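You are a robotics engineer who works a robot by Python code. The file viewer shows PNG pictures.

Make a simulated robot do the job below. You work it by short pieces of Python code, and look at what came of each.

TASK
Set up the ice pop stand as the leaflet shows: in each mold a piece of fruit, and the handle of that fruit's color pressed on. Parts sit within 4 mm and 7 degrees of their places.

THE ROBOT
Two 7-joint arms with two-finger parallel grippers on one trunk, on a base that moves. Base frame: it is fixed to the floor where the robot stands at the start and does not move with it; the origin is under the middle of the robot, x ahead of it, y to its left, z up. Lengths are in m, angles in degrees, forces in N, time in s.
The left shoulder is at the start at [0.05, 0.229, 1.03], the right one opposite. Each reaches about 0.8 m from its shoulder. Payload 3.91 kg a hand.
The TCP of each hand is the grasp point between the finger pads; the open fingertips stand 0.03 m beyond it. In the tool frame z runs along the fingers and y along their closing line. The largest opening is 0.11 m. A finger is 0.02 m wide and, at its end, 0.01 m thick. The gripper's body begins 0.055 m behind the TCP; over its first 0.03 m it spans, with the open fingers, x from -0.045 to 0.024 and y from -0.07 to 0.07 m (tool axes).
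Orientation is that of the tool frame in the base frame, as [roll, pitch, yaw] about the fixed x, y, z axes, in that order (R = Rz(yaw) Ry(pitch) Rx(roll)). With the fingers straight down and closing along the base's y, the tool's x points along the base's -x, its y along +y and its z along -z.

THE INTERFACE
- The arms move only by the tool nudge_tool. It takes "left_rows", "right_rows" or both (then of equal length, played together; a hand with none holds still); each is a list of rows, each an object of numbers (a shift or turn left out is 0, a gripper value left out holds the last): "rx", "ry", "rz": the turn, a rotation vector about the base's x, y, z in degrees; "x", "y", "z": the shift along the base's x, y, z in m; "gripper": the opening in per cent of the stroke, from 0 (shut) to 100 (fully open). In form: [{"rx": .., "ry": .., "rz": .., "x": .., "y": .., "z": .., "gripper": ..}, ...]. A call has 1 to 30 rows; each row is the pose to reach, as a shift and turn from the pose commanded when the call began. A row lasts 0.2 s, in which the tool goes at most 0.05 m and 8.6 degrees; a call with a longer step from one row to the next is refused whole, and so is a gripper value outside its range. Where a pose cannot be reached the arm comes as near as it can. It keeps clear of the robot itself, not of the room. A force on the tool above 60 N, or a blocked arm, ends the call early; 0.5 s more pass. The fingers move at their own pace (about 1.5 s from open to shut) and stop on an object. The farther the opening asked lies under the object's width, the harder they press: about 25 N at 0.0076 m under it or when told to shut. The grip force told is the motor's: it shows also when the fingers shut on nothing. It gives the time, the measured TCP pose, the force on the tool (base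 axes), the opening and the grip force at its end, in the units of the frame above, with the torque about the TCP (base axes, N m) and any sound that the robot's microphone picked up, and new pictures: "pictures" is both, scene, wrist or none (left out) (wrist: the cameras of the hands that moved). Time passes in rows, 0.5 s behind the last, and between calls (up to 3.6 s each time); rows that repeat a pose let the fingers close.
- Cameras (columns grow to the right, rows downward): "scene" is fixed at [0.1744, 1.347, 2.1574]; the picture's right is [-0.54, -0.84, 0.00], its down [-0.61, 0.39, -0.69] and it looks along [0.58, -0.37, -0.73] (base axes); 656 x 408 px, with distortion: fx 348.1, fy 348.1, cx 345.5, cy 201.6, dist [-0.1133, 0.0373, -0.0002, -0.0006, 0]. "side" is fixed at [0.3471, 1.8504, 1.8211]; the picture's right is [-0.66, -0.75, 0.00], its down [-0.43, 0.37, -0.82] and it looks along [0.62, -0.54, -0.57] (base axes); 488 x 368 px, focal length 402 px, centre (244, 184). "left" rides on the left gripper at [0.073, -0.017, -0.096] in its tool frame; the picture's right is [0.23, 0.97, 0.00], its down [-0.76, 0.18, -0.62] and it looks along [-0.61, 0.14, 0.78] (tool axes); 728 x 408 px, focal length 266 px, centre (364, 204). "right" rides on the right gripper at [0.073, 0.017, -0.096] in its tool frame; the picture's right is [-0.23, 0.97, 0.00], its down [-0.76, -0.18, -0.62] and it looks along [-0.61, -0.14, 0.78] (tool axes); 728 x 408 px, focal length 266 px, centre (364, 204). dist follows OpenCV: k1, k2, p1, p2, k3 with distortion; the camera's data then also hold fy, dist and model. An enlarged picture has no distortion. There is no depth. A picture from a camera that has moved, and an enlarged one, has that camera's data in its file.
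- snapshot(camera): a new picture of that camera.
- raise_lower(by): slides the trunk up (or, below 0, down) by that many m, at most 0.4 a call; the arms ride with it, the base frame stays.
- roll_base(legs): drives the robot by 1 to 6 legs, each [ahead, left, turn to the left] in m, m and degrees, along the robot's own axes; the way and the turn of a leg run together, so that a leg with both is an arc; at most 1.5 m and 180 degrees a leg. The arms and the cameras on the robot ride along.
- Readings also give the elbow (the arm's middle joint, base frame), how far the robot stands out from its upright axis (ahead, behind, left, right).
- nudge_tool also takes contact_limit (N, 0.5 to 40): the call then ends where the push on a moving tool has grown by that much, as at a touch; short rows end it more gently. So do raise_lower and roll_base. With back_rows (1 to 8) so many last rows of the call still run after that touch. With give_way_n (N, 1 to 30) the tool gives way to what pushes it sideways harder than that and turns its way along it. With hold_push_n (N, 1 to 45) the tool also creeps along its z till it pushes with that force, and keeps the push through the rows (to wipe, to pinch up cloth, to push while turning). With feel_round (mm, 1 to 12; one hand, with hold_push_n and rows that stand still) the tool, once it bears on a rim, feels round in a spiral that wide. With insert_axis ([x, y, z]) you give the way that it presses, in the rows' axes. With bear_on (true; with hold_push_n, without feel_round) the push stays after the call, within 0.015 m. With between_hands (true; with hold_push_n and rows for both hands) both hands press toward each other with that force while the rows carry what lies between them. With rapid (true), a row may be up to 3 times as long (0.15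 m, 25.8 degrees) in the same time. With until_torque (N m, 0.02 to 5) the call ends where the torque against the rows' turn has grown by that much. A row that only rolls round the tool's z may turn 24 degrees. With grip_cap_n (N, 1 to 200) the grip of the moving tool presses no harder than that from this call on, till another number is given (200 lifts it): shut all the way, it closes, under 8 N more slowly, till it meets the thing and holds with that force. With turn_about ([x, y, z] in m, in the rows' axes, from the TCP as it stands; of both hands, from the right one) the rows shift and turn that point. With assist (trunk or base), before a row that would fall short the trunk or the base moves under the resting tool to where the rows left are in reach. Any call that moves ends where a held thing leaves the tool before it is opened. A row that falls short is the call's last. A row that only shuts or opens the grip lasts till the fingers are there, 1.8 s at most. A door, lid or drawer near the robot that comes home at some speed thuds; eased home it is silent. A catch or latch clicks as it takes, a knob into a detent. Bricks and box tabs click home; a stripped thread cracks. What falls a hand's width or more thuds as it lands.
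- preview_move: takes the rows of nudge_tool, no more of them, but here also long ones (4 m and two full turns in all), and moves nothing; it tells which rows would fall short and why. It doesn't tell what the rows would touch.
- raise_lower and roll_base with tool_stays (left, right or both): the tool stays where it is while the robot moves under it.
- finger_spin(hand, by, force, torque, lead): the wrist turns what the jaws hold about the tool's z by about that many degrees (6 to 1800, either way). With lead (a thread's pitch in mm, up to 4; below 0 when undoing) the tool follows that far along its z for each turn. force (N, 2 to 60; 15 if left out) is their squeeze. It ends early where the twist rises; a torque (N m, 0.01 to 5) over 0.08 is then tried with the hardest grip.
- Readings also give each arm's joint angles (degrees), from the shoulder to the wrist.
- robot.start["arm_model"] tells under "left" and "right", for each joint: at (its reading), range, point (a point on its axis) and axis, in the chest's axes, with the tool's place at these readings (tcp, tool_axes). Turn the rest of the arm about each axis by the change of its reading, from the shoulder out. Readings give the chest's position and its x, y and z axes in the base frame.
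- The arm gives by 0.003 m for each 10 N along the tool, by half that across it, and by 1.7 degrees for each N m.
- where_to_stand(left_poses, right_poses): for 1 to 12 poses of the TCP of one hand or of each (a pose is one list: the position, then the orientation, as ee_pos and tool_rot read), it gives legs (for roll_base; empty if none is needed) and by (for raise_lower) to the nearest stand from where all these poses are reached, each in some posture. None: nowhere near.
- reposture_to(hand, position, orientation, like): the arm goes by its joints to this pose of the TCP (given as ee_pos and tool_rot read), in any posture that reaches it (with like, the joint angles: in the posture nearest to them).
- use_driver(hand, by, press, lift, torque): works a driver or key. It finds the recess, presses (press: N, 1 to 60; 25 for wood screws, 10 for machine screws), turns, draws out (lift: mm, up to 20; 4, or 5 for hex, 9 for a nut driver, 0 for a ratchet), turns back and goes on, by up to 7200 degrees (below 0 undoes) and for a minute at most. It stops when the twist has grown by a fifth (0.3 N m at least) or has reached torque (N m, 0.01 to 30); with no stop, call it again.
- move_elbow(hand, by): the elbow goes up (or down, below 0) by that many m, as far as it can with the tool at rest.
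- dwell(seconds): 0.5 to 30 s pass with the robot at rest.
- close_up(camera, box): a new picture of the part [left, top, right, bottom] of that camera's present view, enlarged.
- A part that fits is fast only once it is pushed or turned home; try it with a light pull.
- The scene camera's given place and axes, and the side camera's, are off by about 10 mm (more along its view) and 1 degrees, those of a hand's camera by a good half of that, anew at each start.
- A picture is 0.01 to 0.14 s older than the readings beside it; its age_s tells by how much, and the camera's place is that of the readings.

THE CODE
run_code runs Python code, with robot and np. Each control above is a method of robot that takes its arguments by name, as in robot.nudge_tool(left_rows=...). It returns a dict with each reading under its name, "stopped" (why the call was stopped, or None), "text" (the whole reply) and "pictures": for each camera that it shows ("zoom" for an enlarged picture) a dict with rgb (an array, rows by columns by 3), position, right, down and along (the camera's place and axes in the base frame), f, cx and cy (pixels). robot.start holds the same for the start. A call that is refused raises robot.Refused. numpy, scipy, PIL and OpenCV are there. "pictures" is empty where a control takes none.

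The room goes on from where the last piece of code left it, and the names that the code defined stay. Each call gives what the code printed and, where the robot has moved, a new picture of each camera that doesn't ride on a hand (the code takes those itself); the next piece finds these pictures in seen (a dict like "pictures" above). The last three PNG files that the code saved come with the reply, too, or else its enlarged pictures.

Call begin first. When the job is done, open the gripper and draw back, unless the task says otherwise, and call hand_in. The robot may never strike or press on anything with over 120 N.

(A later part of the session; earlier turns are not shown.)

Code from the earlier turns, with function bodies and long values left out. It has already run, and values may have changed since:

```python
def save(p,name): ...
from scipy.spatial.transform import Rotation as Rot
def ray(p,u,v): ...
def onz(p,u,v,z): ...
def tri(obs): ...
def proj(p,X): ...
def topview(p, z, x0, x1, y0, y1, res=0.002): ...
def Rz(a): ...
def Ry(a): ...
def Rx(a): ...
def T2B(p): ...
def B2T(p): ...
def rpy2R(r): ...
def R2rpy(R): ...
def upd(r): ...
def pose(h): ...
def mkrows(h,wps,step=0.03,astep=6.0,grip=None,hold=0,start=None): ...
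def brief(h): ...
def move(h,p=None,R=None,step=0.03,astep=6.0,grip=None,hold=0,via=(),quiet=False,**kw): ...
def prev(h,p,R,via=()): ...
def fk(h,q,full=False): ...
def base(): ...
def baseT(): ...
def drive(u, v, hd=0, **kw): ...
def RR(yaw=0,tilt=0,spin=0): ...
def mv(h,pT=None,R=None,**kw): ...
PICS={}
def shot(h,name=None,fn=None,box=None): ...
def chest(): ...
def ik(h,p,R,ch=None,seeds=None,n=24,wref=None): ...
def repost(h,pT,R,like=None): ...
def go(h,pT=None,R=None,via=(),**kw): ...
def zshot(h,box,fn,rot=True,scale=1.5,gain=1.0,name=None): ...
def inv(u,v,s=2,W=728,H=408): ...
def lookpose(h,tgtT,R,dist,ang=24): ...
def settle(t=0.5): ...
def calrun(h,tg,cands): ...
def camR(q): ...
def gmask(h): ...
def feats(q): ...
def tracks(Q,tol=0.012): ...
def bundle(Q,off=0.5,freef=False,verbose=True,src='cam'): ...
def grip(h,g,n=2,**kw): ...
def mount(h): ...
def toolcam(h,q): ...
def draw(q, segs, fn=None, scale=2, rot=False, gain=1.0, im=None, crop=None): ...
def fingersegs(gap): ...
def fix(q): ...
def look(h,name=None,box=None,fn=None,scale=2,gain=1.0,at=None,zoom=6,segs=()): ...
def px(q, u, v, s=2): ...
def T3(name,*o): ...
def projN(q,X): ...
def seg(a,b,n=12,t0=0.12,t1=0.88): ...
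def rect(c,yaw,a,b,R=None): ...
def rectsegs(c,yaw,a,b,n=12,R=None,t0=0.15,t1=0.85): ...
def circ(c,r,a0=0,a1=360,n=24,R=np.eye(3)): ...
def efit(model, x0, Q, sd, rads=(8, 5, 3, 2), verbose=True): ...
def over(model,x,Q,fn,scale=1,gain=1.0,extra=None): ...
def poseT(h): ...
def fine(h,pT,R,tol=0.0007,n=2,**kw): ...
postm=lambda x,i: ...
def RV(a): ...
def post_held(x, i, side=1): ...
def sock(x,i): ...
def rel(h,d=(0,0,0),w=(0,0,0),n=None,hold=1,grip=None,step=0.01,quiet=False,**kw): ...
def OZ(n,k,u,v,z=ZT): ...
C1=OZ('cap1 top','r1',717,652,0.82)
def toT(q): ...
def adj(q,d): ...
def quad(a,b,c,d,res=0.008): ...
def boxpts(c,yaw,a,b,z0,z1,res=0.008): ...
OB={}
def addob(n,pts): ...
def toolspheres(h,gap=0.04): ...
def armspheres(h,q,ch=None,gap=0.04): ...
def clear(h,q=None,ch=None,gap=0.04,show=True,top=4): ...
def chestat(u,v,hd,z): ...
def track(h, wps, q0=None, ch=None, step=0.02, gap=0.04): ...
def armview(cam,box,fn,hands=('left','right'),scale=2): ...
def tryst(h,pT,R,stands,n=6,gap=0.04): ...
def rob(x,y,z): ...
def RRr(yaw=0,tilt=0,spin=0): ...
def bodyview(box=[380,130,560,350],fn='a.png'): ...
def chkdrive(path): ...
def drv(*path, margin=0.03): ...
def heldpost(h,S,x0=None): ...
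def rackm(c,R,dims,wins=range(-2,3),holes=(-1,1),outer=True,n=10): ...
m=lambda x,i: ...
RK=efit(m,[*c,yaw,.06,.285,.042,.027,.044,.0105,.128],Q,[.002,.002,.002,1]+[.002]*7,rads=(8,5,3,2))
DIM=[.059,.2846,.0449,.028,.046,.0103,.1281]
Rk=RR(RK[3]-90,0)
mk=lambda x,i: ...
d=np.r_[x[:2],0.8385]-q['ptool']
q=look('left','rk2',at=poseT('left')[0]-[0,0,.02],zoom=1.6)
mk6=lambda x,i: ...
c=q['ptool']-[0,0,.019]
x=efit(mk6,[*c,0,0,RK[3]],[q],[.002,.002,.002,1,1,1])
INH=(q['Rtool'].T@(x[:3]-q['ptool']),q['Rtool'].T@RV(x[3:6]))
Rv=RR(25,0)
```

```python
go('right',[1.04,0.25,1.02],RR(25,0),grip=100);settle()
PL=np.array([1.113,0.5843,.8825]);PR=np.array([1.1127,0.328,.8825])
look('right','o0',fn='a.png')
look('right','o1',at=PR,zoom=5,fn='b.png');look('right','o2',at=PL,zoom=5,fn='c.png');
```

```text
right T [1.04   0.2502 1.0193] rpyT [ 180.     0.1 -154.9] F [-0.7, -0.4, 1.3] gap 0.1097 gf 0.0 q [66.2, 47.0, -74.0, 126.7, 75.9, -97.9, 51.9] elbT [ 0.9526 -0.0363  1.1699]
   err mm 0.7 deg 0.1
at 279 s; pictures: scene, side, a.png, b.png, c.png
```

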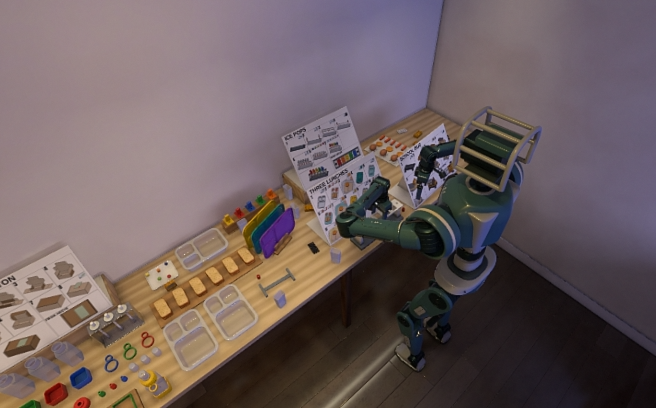

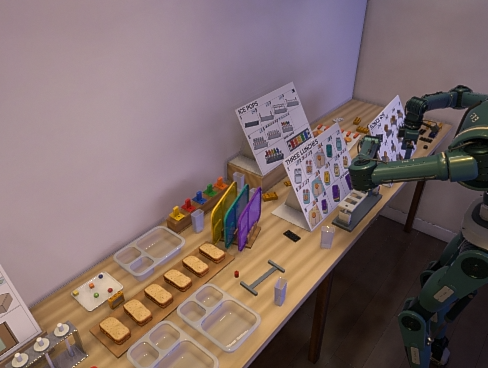

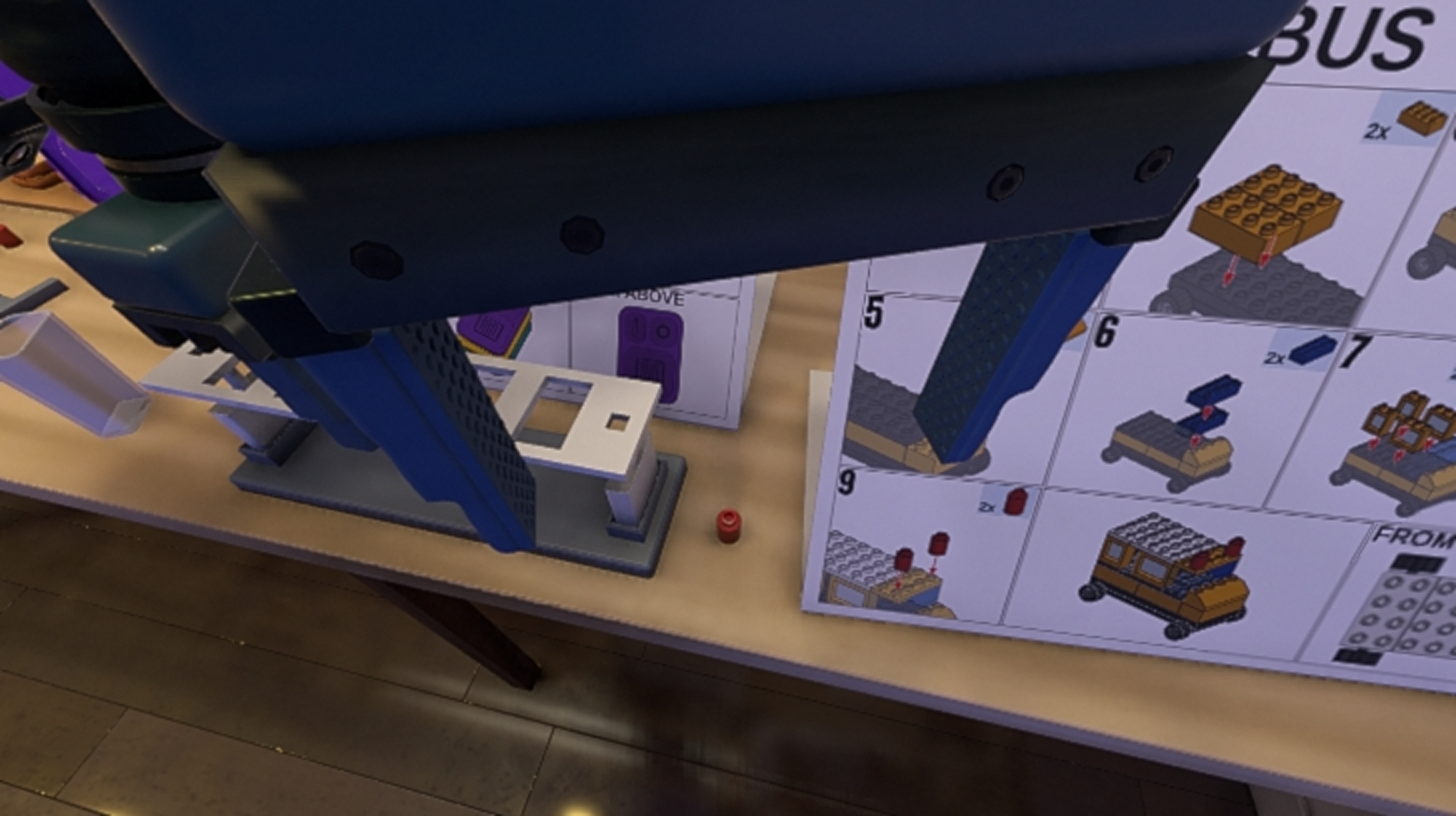

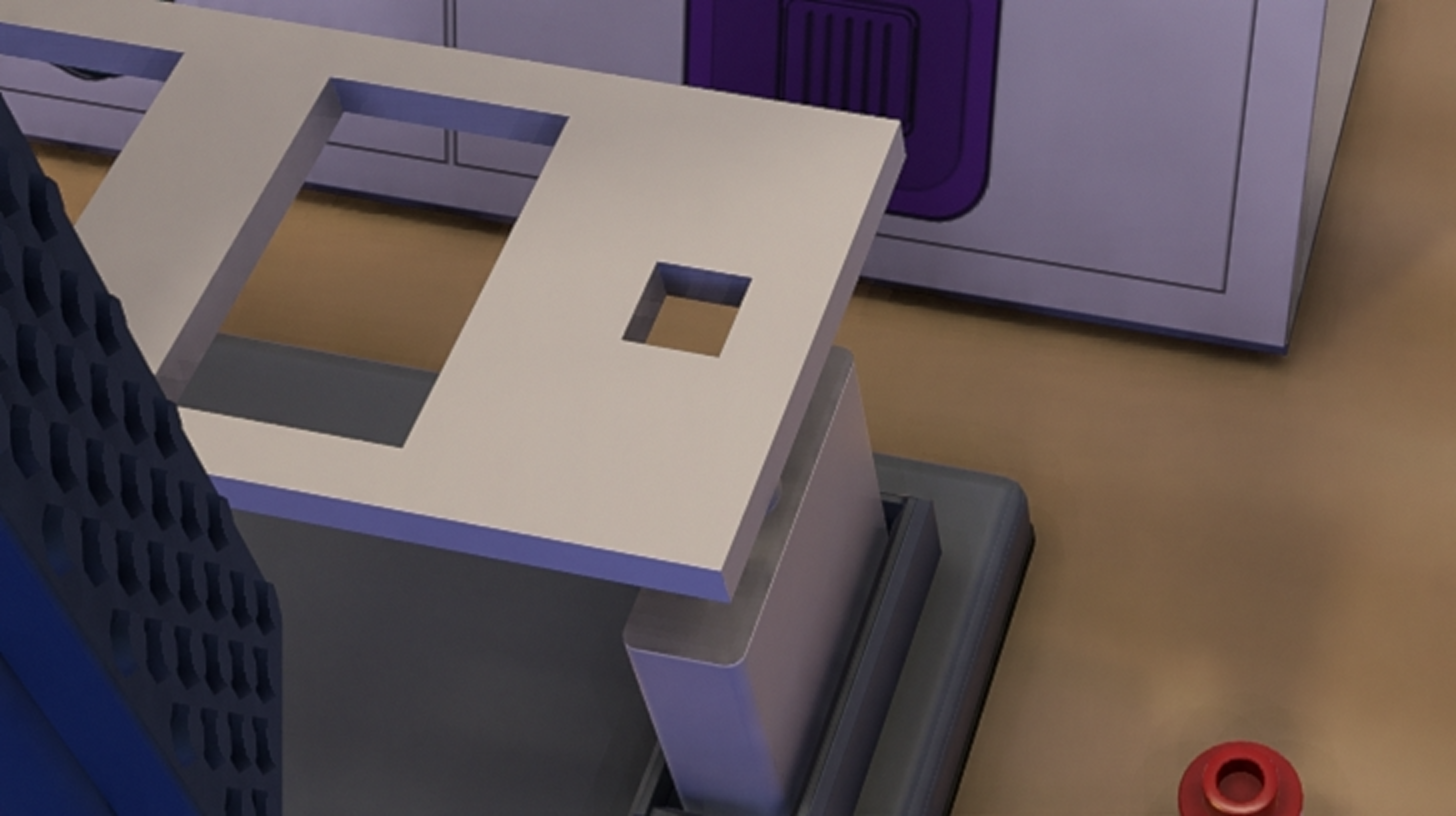

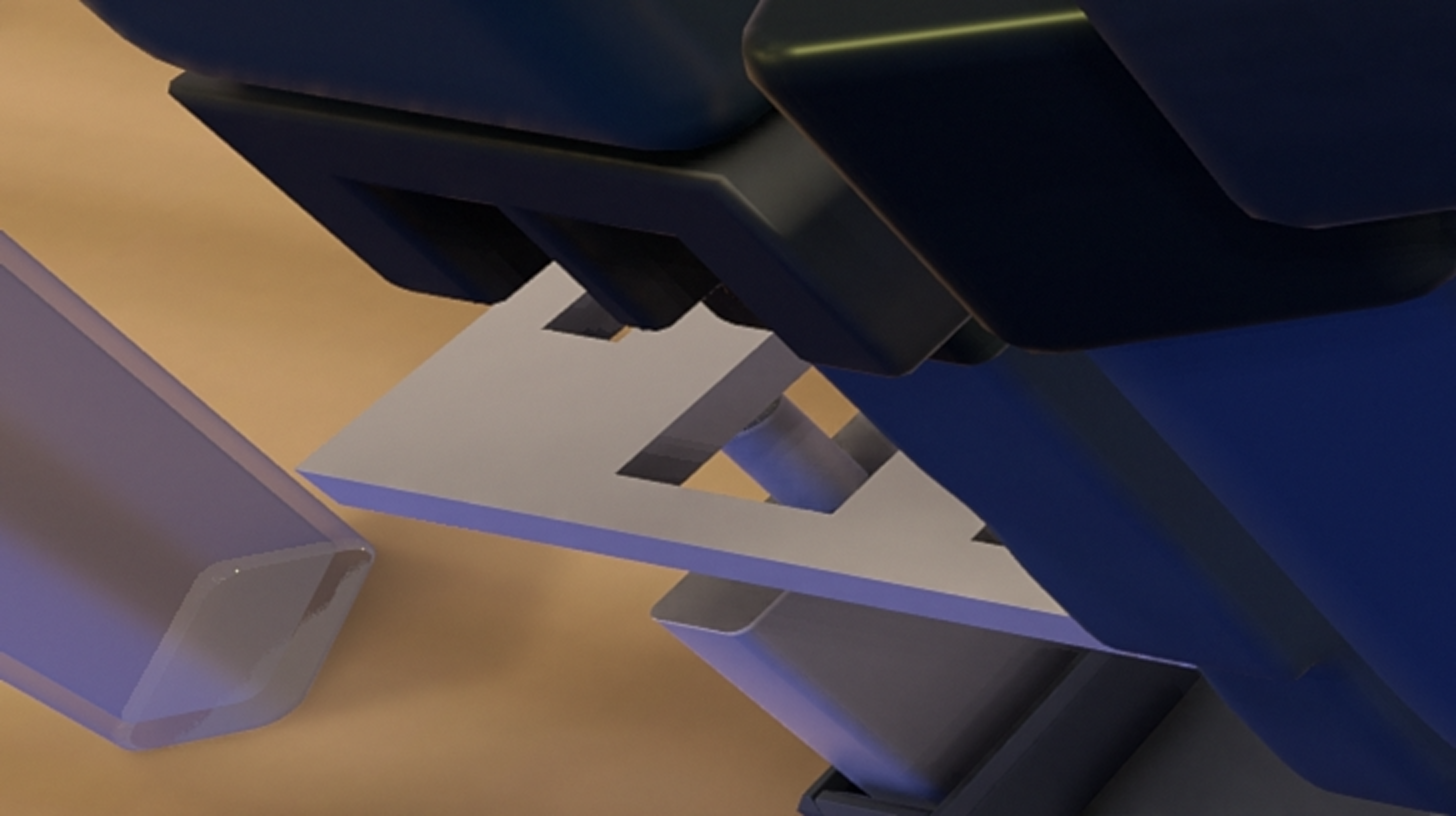

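```python
def rk_obs(x,i):
    c=np.array(x[:3]);R=RV(x[3:6]);W=lambda a,b,z=0:c+R@np.array([a,b,z]);a=DIM[0]/2;L=DIM[1]/2
    if i==0: return [seg(W(-a,-L),W(a,-L),20,.05,.95),seg(W(-a,-L),W(-a,-.08),20,.05,.95),seg(W(a,-L),W(a,-.06),20,.05,.95)]+rackm(c,R,DIM,(-2,),(-1,),False)
    return [seg(W(-a,L),W(0,L),12,.05,.95),seg(W(-a,L),W(-a,.05),20,.05,.95),seg(W(-.02245,.106),W(-.02245,.078)),seg(W(-.02245,.106),W(0,.106))]
def post_obs(x,i):
    c=np.array([x[0],x[1],.866]);W=lambda a,b:c+np.array([a,b,0])
    if i==0: return [seg(W(-.022,-.005),W(-.022,.005),10,0,1),seg(W(-.019,-.007),W(.019,-.007),20,0,1),seg(W(-.02,.007),W(-.016,.007),5,0,1)]
    return [seg(W(-.022,-.005),W(-.022,.005),10,0,1),seg(W(-.019,-.007),W(-.012,-.007),8,0,1),seg(W(-.02,.007),W(-.014,.007),8,0,1)]
def rackcheck():
    Q=[look('right','o1',at=PR,zoom=5),look('right','o2',at=PL,zoom=5)]
    p,R=poseT('left');c=p+R@INH[0];rv=np.degrees(Rot.from_matrix(R@INH[1]).as_rotvec());print('predicted',c,rv)
    x=efit(rk_obs,[*c,*rv],Q,[.002,.002,.001,.5,.5,.5],rads=(12,8,4,2))
    a=efit(lambda y,i:post_obs(y,0),PR[:2],Q[:1],[.002,.002],rads=(10,5,2));b=efit(lambda y,i:post_obs(y,1),PL[:2],Q[1:],[.002,.002],rads=(10,5,2))
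    hr=x[:3]+RV(x[3:])@[0,-DIM[6],0];hl=x[:3]+RV(x[3:])@[0,DIM[6],0]
    print('hole R',hr,'need',(a-hr[:2])*1000);print('hole L',hl,'need',(b-hl[:2])*1000)
    over(lambda y,i:rk_obs(x,i)+post_obs([a,b][i],i),x,Q,'a.png',gain=1.3)
    return a-hr[:2],b-hl[:2]
dr,dl=rackcheck()
```

```text
predicted [1.113  0.4559 0.9   ] [ 0.034  -0.0869  0.004 ]
fit [ 1.1128  0.4569  0.9002 -0.2903 -0.0904 -0.3088] med res px 0.24 n 193
fit [1.1127 0.3284] med res px 0.20 n 35
fit [1.1138 0.5838] med res px 0.08 n 22
hole R [1.1121 0.3288 0.9008] need [ 0.6512 -0.4505]
hole L [1.1135 0.585  0.8995] need [ 0.3265 -1.2119]
at 279 s; pictures: a.png
```

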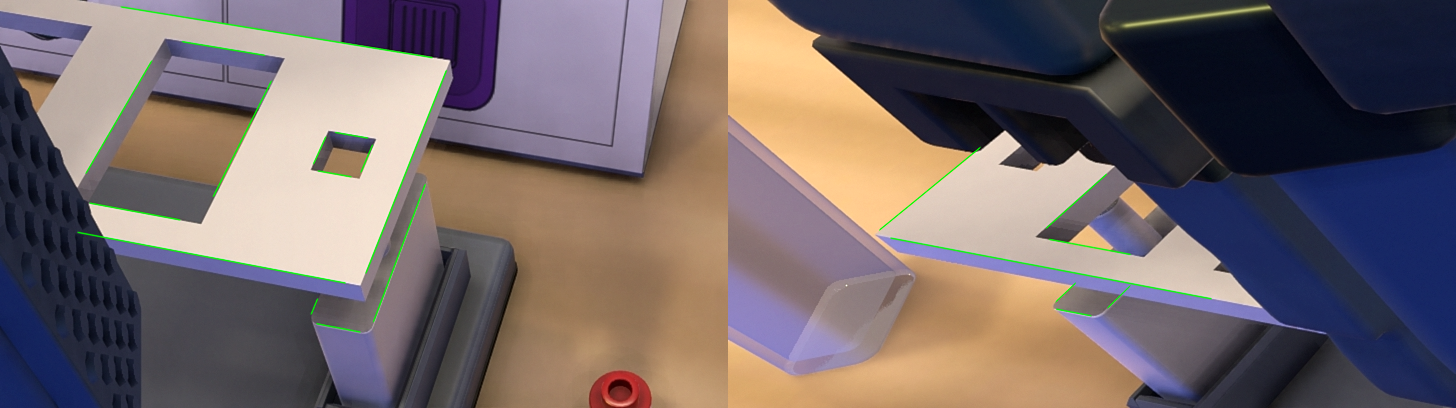

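```python
rel('left',[.0003,-.0004,-.008],hold=2);settle()
dr,dl=rackcheck()
r=rel('left',[(dr[0]+dl[0])/2,dr[1]*.7+dl[1]*.3,-.026],step=.001,contact_limit=3)
look('right','o3',at=PR,zoom=4,fn='b.png');
```

```text
left [1.1132 0.456  0.911 ] [180.    0.   89.9] F_T [-0.3 -0.9 -0.3] M_T [0.   0.01 0.  ] gap 0.0579
predicted [1.1129 0.4556 0.8913] [ 0.034  -0.0869  0.004 ]
fit [ 1.1133  0.4567  0.8921 -0.2909 -0.0907 -0.2978] med res px 0.25 n 192
fit [1.1127 0.328 ] med res px 0.14 n 34
fit [1.1138 0.5837] med res px 0.00 n 17
hole R [1.1127 0.3286 0.8928] need [ 0.0744 -0.5946]
hole L [1.114  0.5848 0.8915] need [-0.254  -1.1244]
STOPPED: stopped in row 25 (left hand): the force on the tool changed by as much as was asked; the commanded pose now lies on the row's line, as far along as the tool got
left [1.1141 0.4563 0.8912] [180.   -0.2  89.9] F_T [ 0.3 -0.5 -0.7] M_T [ 0.16 -0.01  0.03] gap 0.0579
at 286 s; pictures: scene, side, a.png, b.png
```

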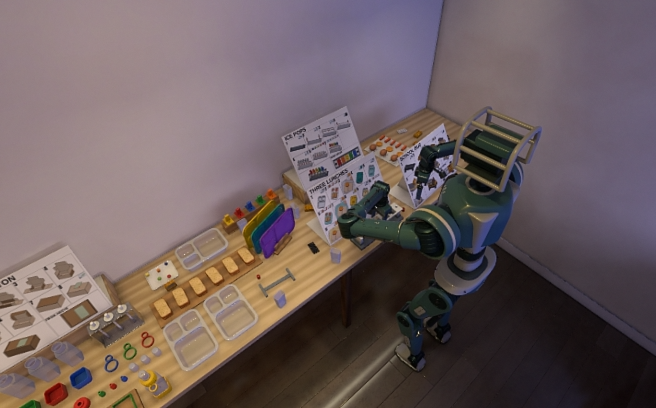

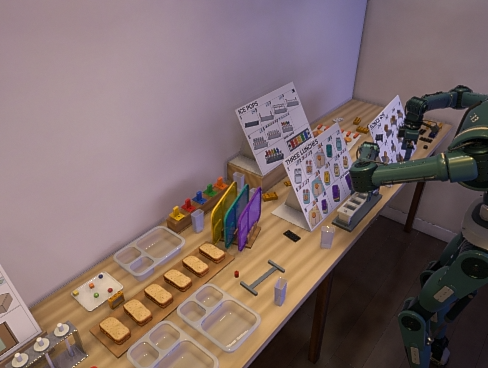

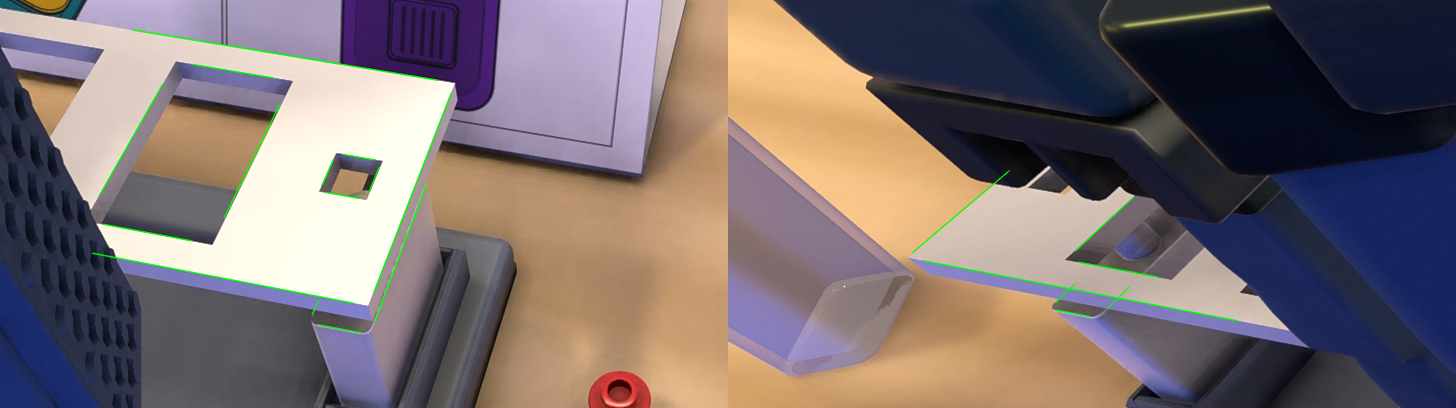

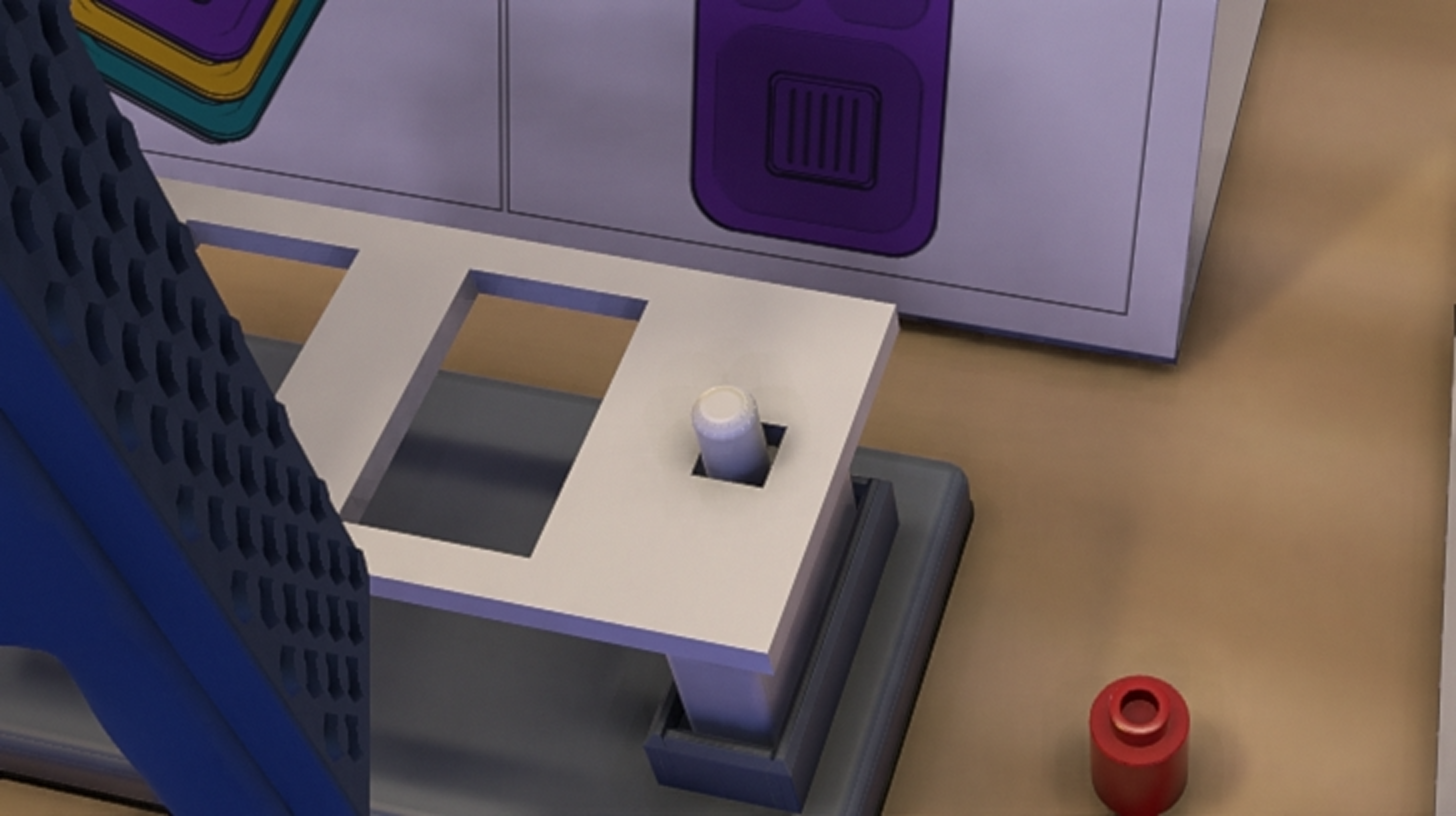

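```python
look('right','o4',at=PL,zoom=5,fn='a.png')
rel('left',[0,0,-.002],step=.0005,contact_limit=4)
grip('left',75,n=3);rel('left',[0,0,.07],step=.012)
go('left',[1.06,0.68,1.08],RR(0,0),quiet=True)
go('right',[1.06,0.40,1.0],RR(0,0),quiet=True);settle()
look('right','o5',fn='b.png');
```

```text
left [1.1138 0.4552 0.8908] [180.   -0.2  90. ] F_T [-0.6  1.   3.1] M_T [ 0.13 -0.02  0.04] gap 0.0579
left gap 0.082 gf 0.1 F [0.1, 0.2, -0.4]
left [1.1131 0.4552 0.9602] [-179.7    0.2   89.9] F_T [ 0.2 -0.   0. ] M_T [ 0.01 -0.01 -0.01] gap 0.082
at 296 s; pictures: scene, side, a.png, b.png
```

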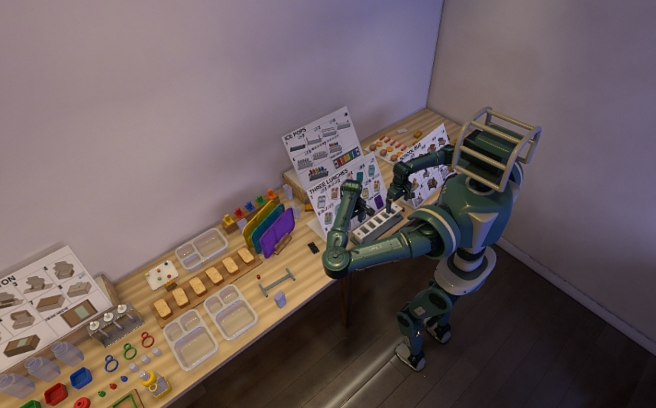

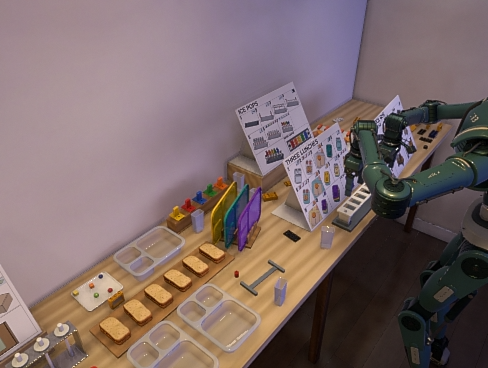

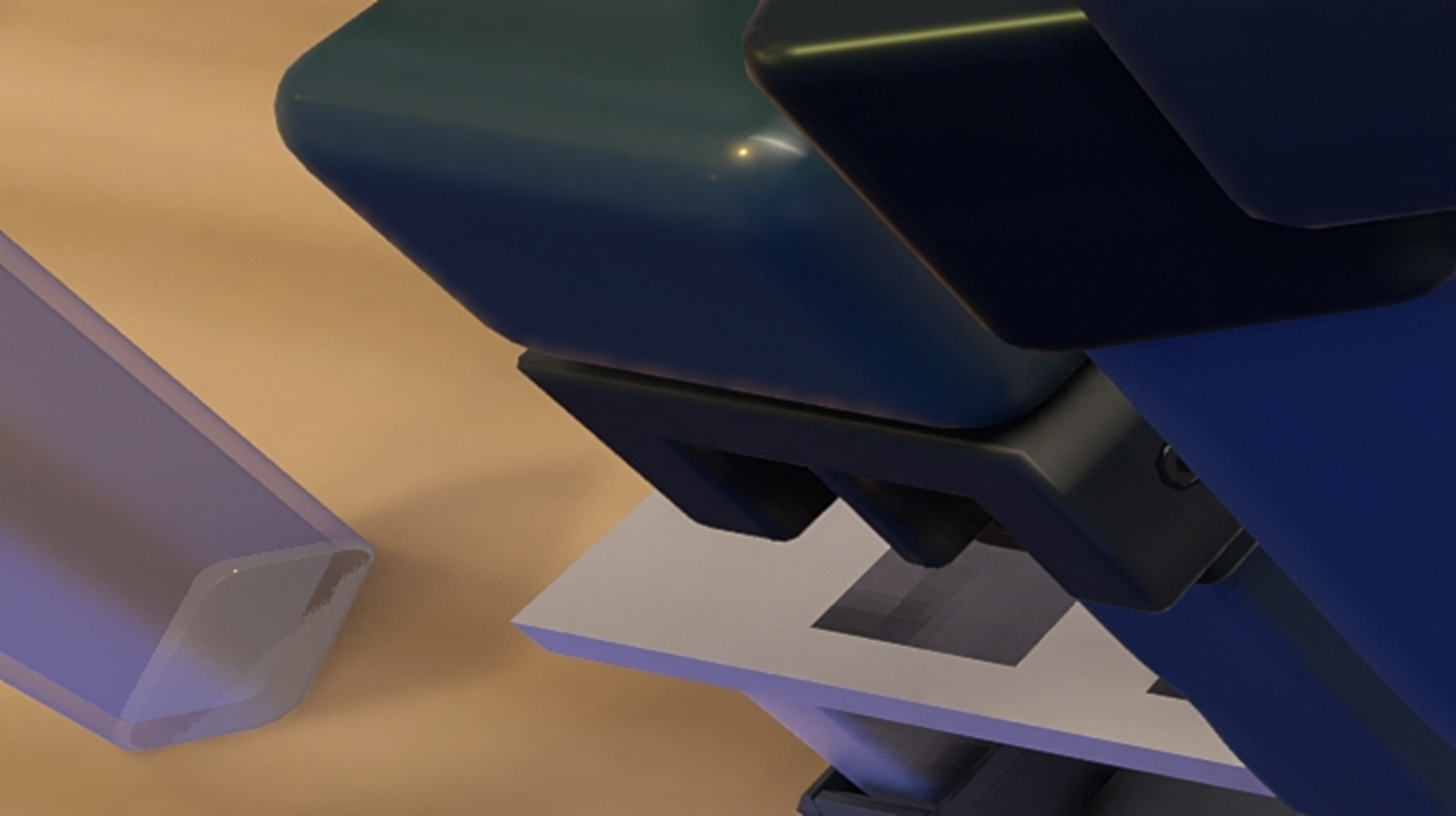

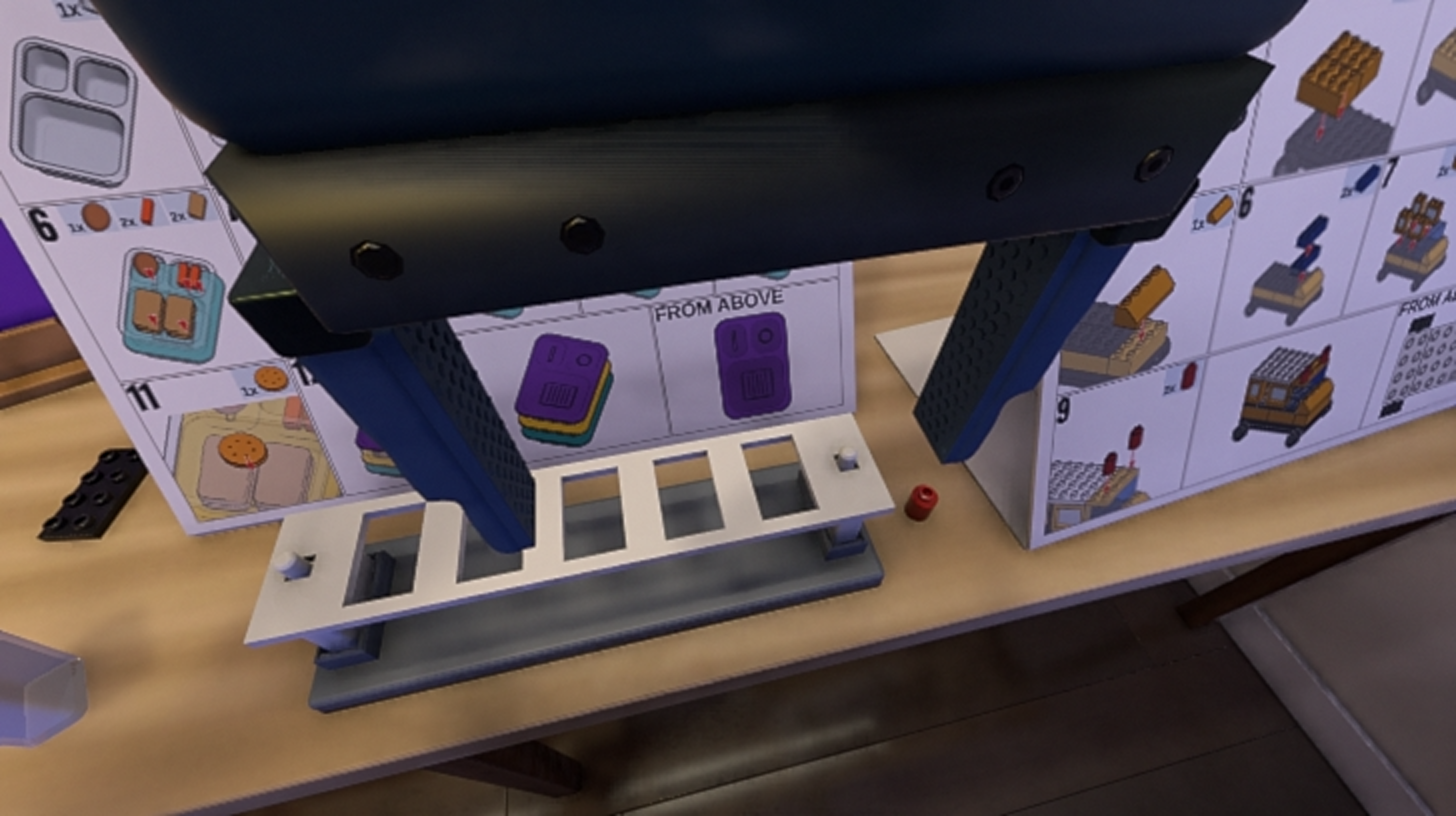

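```python
addob('stand',boxpts((1.113,.456),0,.08,.29,.8,.885))
go('right',[1.04,0.16,1.1],RR(0,0),quiet=True,grip=45)
drv((0.69,0.40,15),(0.69,-0.02,15))
W=[([1.06,-0.30,0.97],RR(0,0)),([1.06,-0.2,1.0],RR(0,0))]
track('right',W)
go('right',*W[0],quiet=True);settle();clear('right');look('right','c1a',at=C1,zoom=6,fn='a.png')
go('right',*W[1],quiet=True);settle();clear('right');look('right','c1b',at=C1,zoom=6,fn='b.png');
```

```text
drive worst (0.1, 'bus', 'finger', 'right')
baseT (array([0.6936, 0.3965]), 14.999999999999998) stands [0.417, 0.295, 0.572, 0.566] chest z 1.2579
baseT (array([ 0.6906, -0.0248]), 14.799999999999999) stands [0.417, 0.295, 0.572, 0.566] chest z 1.2583
 track right err 0.0 worst (0.037, 'wallR', 'upper') end q [ 59.  72. -72. 134.  76. -88.  75.] elbow [ 0.9635 -0.4843  1.206 ] end [(0.079, 'wallR', 'upper'), (0.112, 'bus', 'finger'), (0.46, 'lunch', 'hand')]
right clear [(0.036, 'wallR', 'upper'), (0.125, 'bus', 'hand'), (0.547, 'lunch', 'hand'), (0.563, 'stand', 'hand')]
right clear [(0.079, 'wallR', 'upper'), (0.11, 'bus', 'finger'), (0.459, 'lunch', 'hand'), (0.476, 'stand', 'hand')]
at 308 s; pictures: scene, side, a.png, b.png
```

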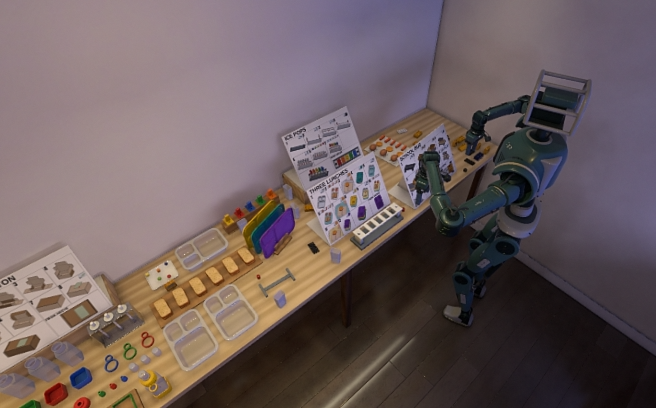

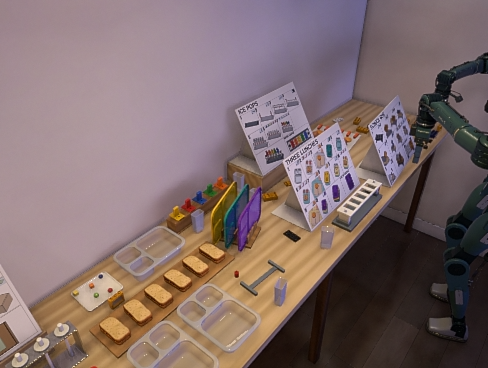

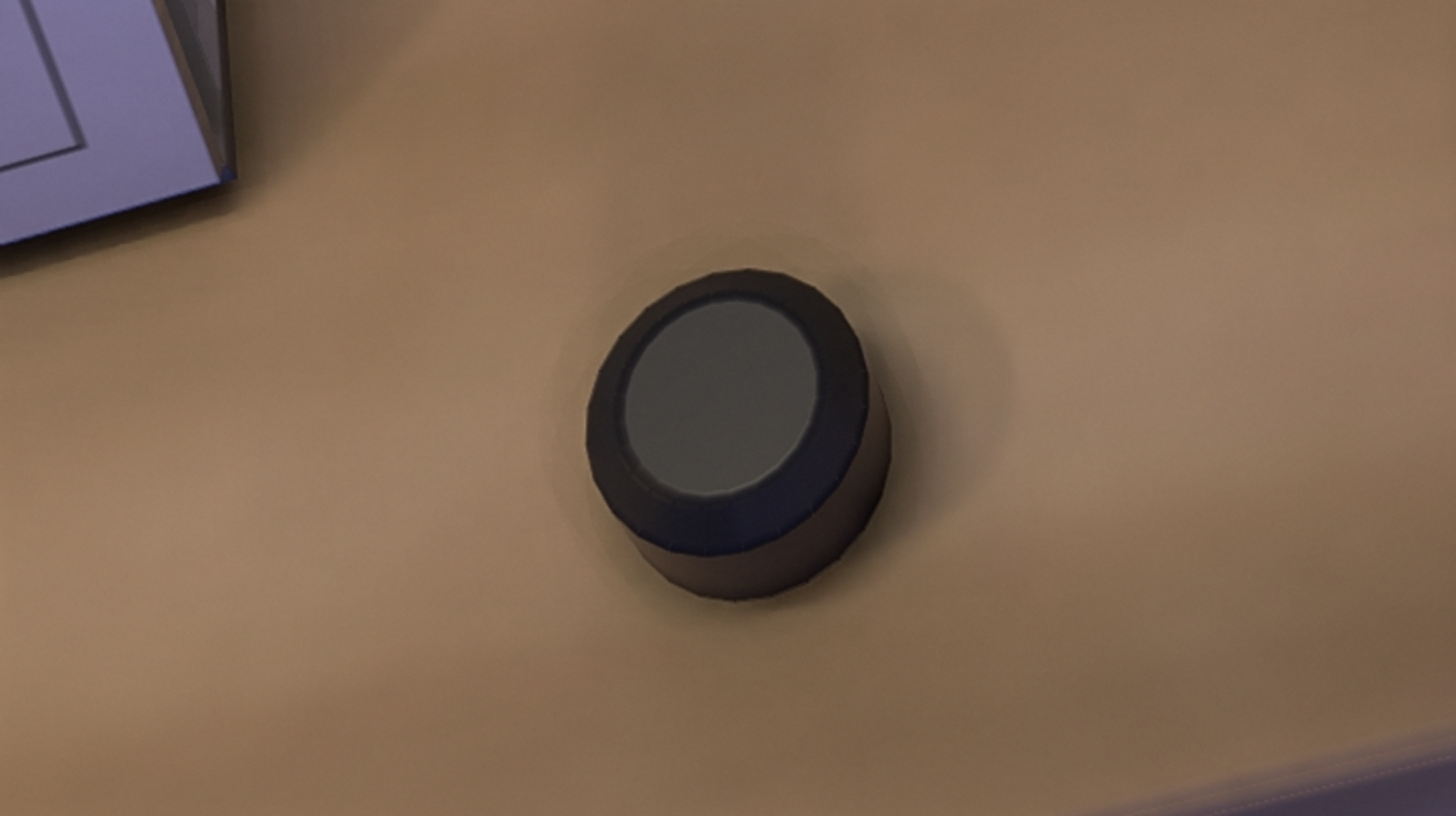

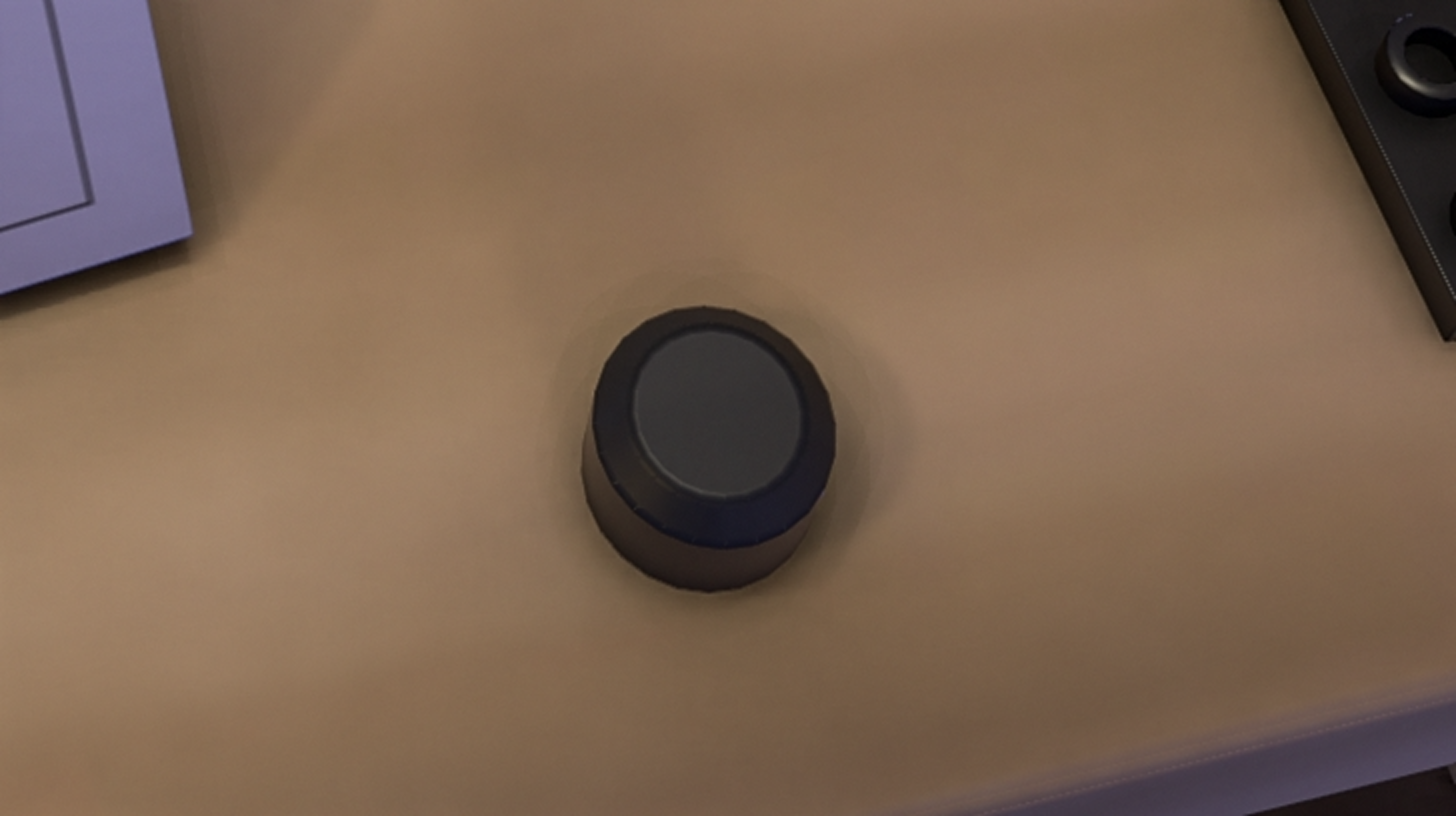

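```python
c=T3('cap top',('c1a',721,397),('c1b',718,413))
def capm(x,i):
    c=np.array(x[:3]);return [circ(c,x[3],0,345,24),circ(c-[0,0,x[5]],x[4],0,345,24),circ(c-[0,0,x[6]],x[4],130,230,12)]
Q=[PICS['c1a'],PICS['c1b']]
CP=efit(capm,[*c,.0072,.0105,.003,.016],Q,[.001,.001,.001,.001,.001,.002,.003],rads=(10,6,3,2));over(capm,CP,Q,'a.png',gain=1.5)
track('right',[([*CP[:2],0.9],RR(0,0)),([*CP[:2],0.835],RR(0,0))])
track('right',[([*CP[:2],0.9],RR(-20,0)),([*CP[:2],0.835],RR(-20,0))]);
```

```text
cap top [ 1.0744 -0.2407  0.8152] [0.51 0.51]
fit [ 1.0751 -0.2407  0.8148  0.0075  0.0111  0.003   0.0153] med res px 0.25 n 96
 track right err 0.0 worst (0.023, 'bus', 'finger') end q [ 42.  68. -81. 114.  57. -65.  66.] elbow [ 0.9527 -0.4787  1.1618] end [(0.023, 'bus', 'finger'), (0.084, 'wallR', 'upper'), (0.462, 'lunch', 'hand')]
 track right err 0.0 worst (0.016, 'bus', 'finger') end q [ 41.  68. -80. 114.  57. -65.  86.] elbow [ 0.9516 -0.4789  1.1605] end [(0.016, 'bus', 'finger'), (0.084, 'wallR', 'upper'), (0.467, 'lunch', 'hand')]
at 308 s; pictures: a.png
```

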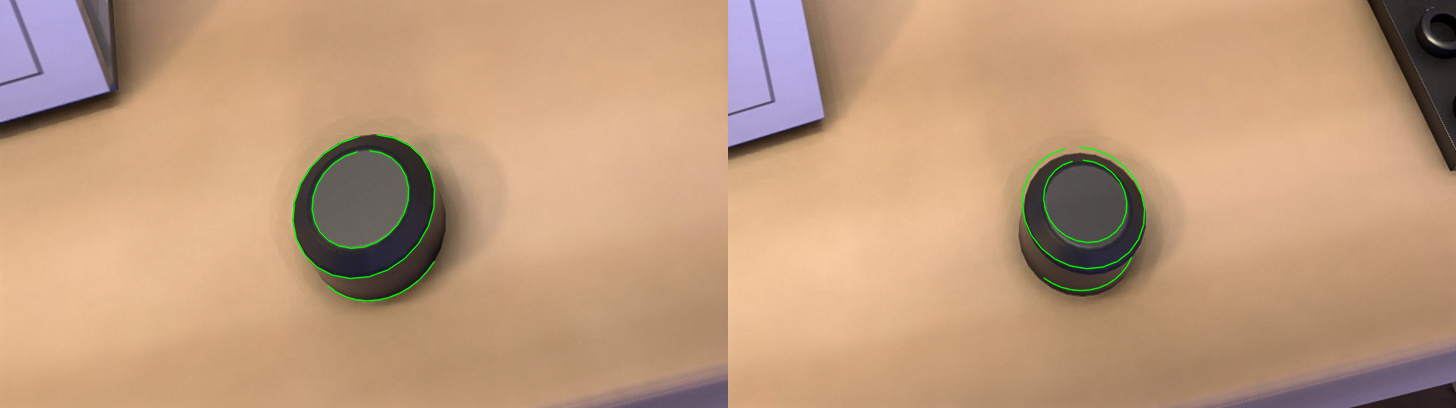

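```python
CD=[.0075,.0111,.003,.0150]
cap3=lambda x,i:capm([*x[:3],*CD],i)
go('right',[*CP[:2],0.87],RR(0,0),grip=36,hold=2,step=.02);settle();clear('right')
q=look('right','c1c',at=CP[:3],zoom=4)
x=efit(cap3,[*CP[:2],.8165],[q],[.002,.002,.001],rads=(12,6,3,2));print(q['ptool'])
draw(q,[(s,(0,255,0)) for s in cap3(x,0)],'a.png',1,True,1.3)
d=np.r_[x[:2],x[2]-.015+.0328]-q['ptool'];print(d)
rel('right',d,step=.006,hold=2,contact_limit=4)
grip('right',0,n=3,grip_cap_n=30)
rel('right',[0,0,.04],step=.01);settle()
q=look('right','c1d',at=poseT('right')[0]-[0,0,.022],zoom=3.5,fn='b.png',gain=1.5)
```

```text
right T [ 1.078  -0.2414  0.8701] rpyT [-179.8    0.  -180. ] F [-1.0, -0.1, 0.2] gap 0.0398 gf 0.1 q [43.0, 71.2, -77.7, 118.3, 60.5, -69.3, 65.8] elbT [ 0.9462 -0.486   1.1754]
   err mm 3.0 deg 0.2
right clear [(0.036, 'bus', 'finger'), (0.077, 'wallR', 'upper'), (0.467, 'lunch', 'hand'), (0.484, 'stand', 'hand')]
fit [ 1.0762 -0.2418  0.8164] med res px 0.41 n 54
[ 1.0778 -0.241   0.8701]
[-0.0015 -0.0008 -0.0359]
right [ 1.075  -0.2409  0.8349] [-179.8    0.   179.9] F_T [-0.4  0.1 -0.3] M_T [-0.   -0.01  0.  ] gap 0.0398
right gap 0.0206 gf 24.9 F [0.3, 0.4, -0.7]
right [ 1.0749 -0.2407  0.8739] [-179.8    0.   179.9] F_T [0.4 0.4 0. ] M_T [-0.01  0.   -0.05] gap 0.0206
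at 316 s; pictures: scene, side, a.png, b.png
```

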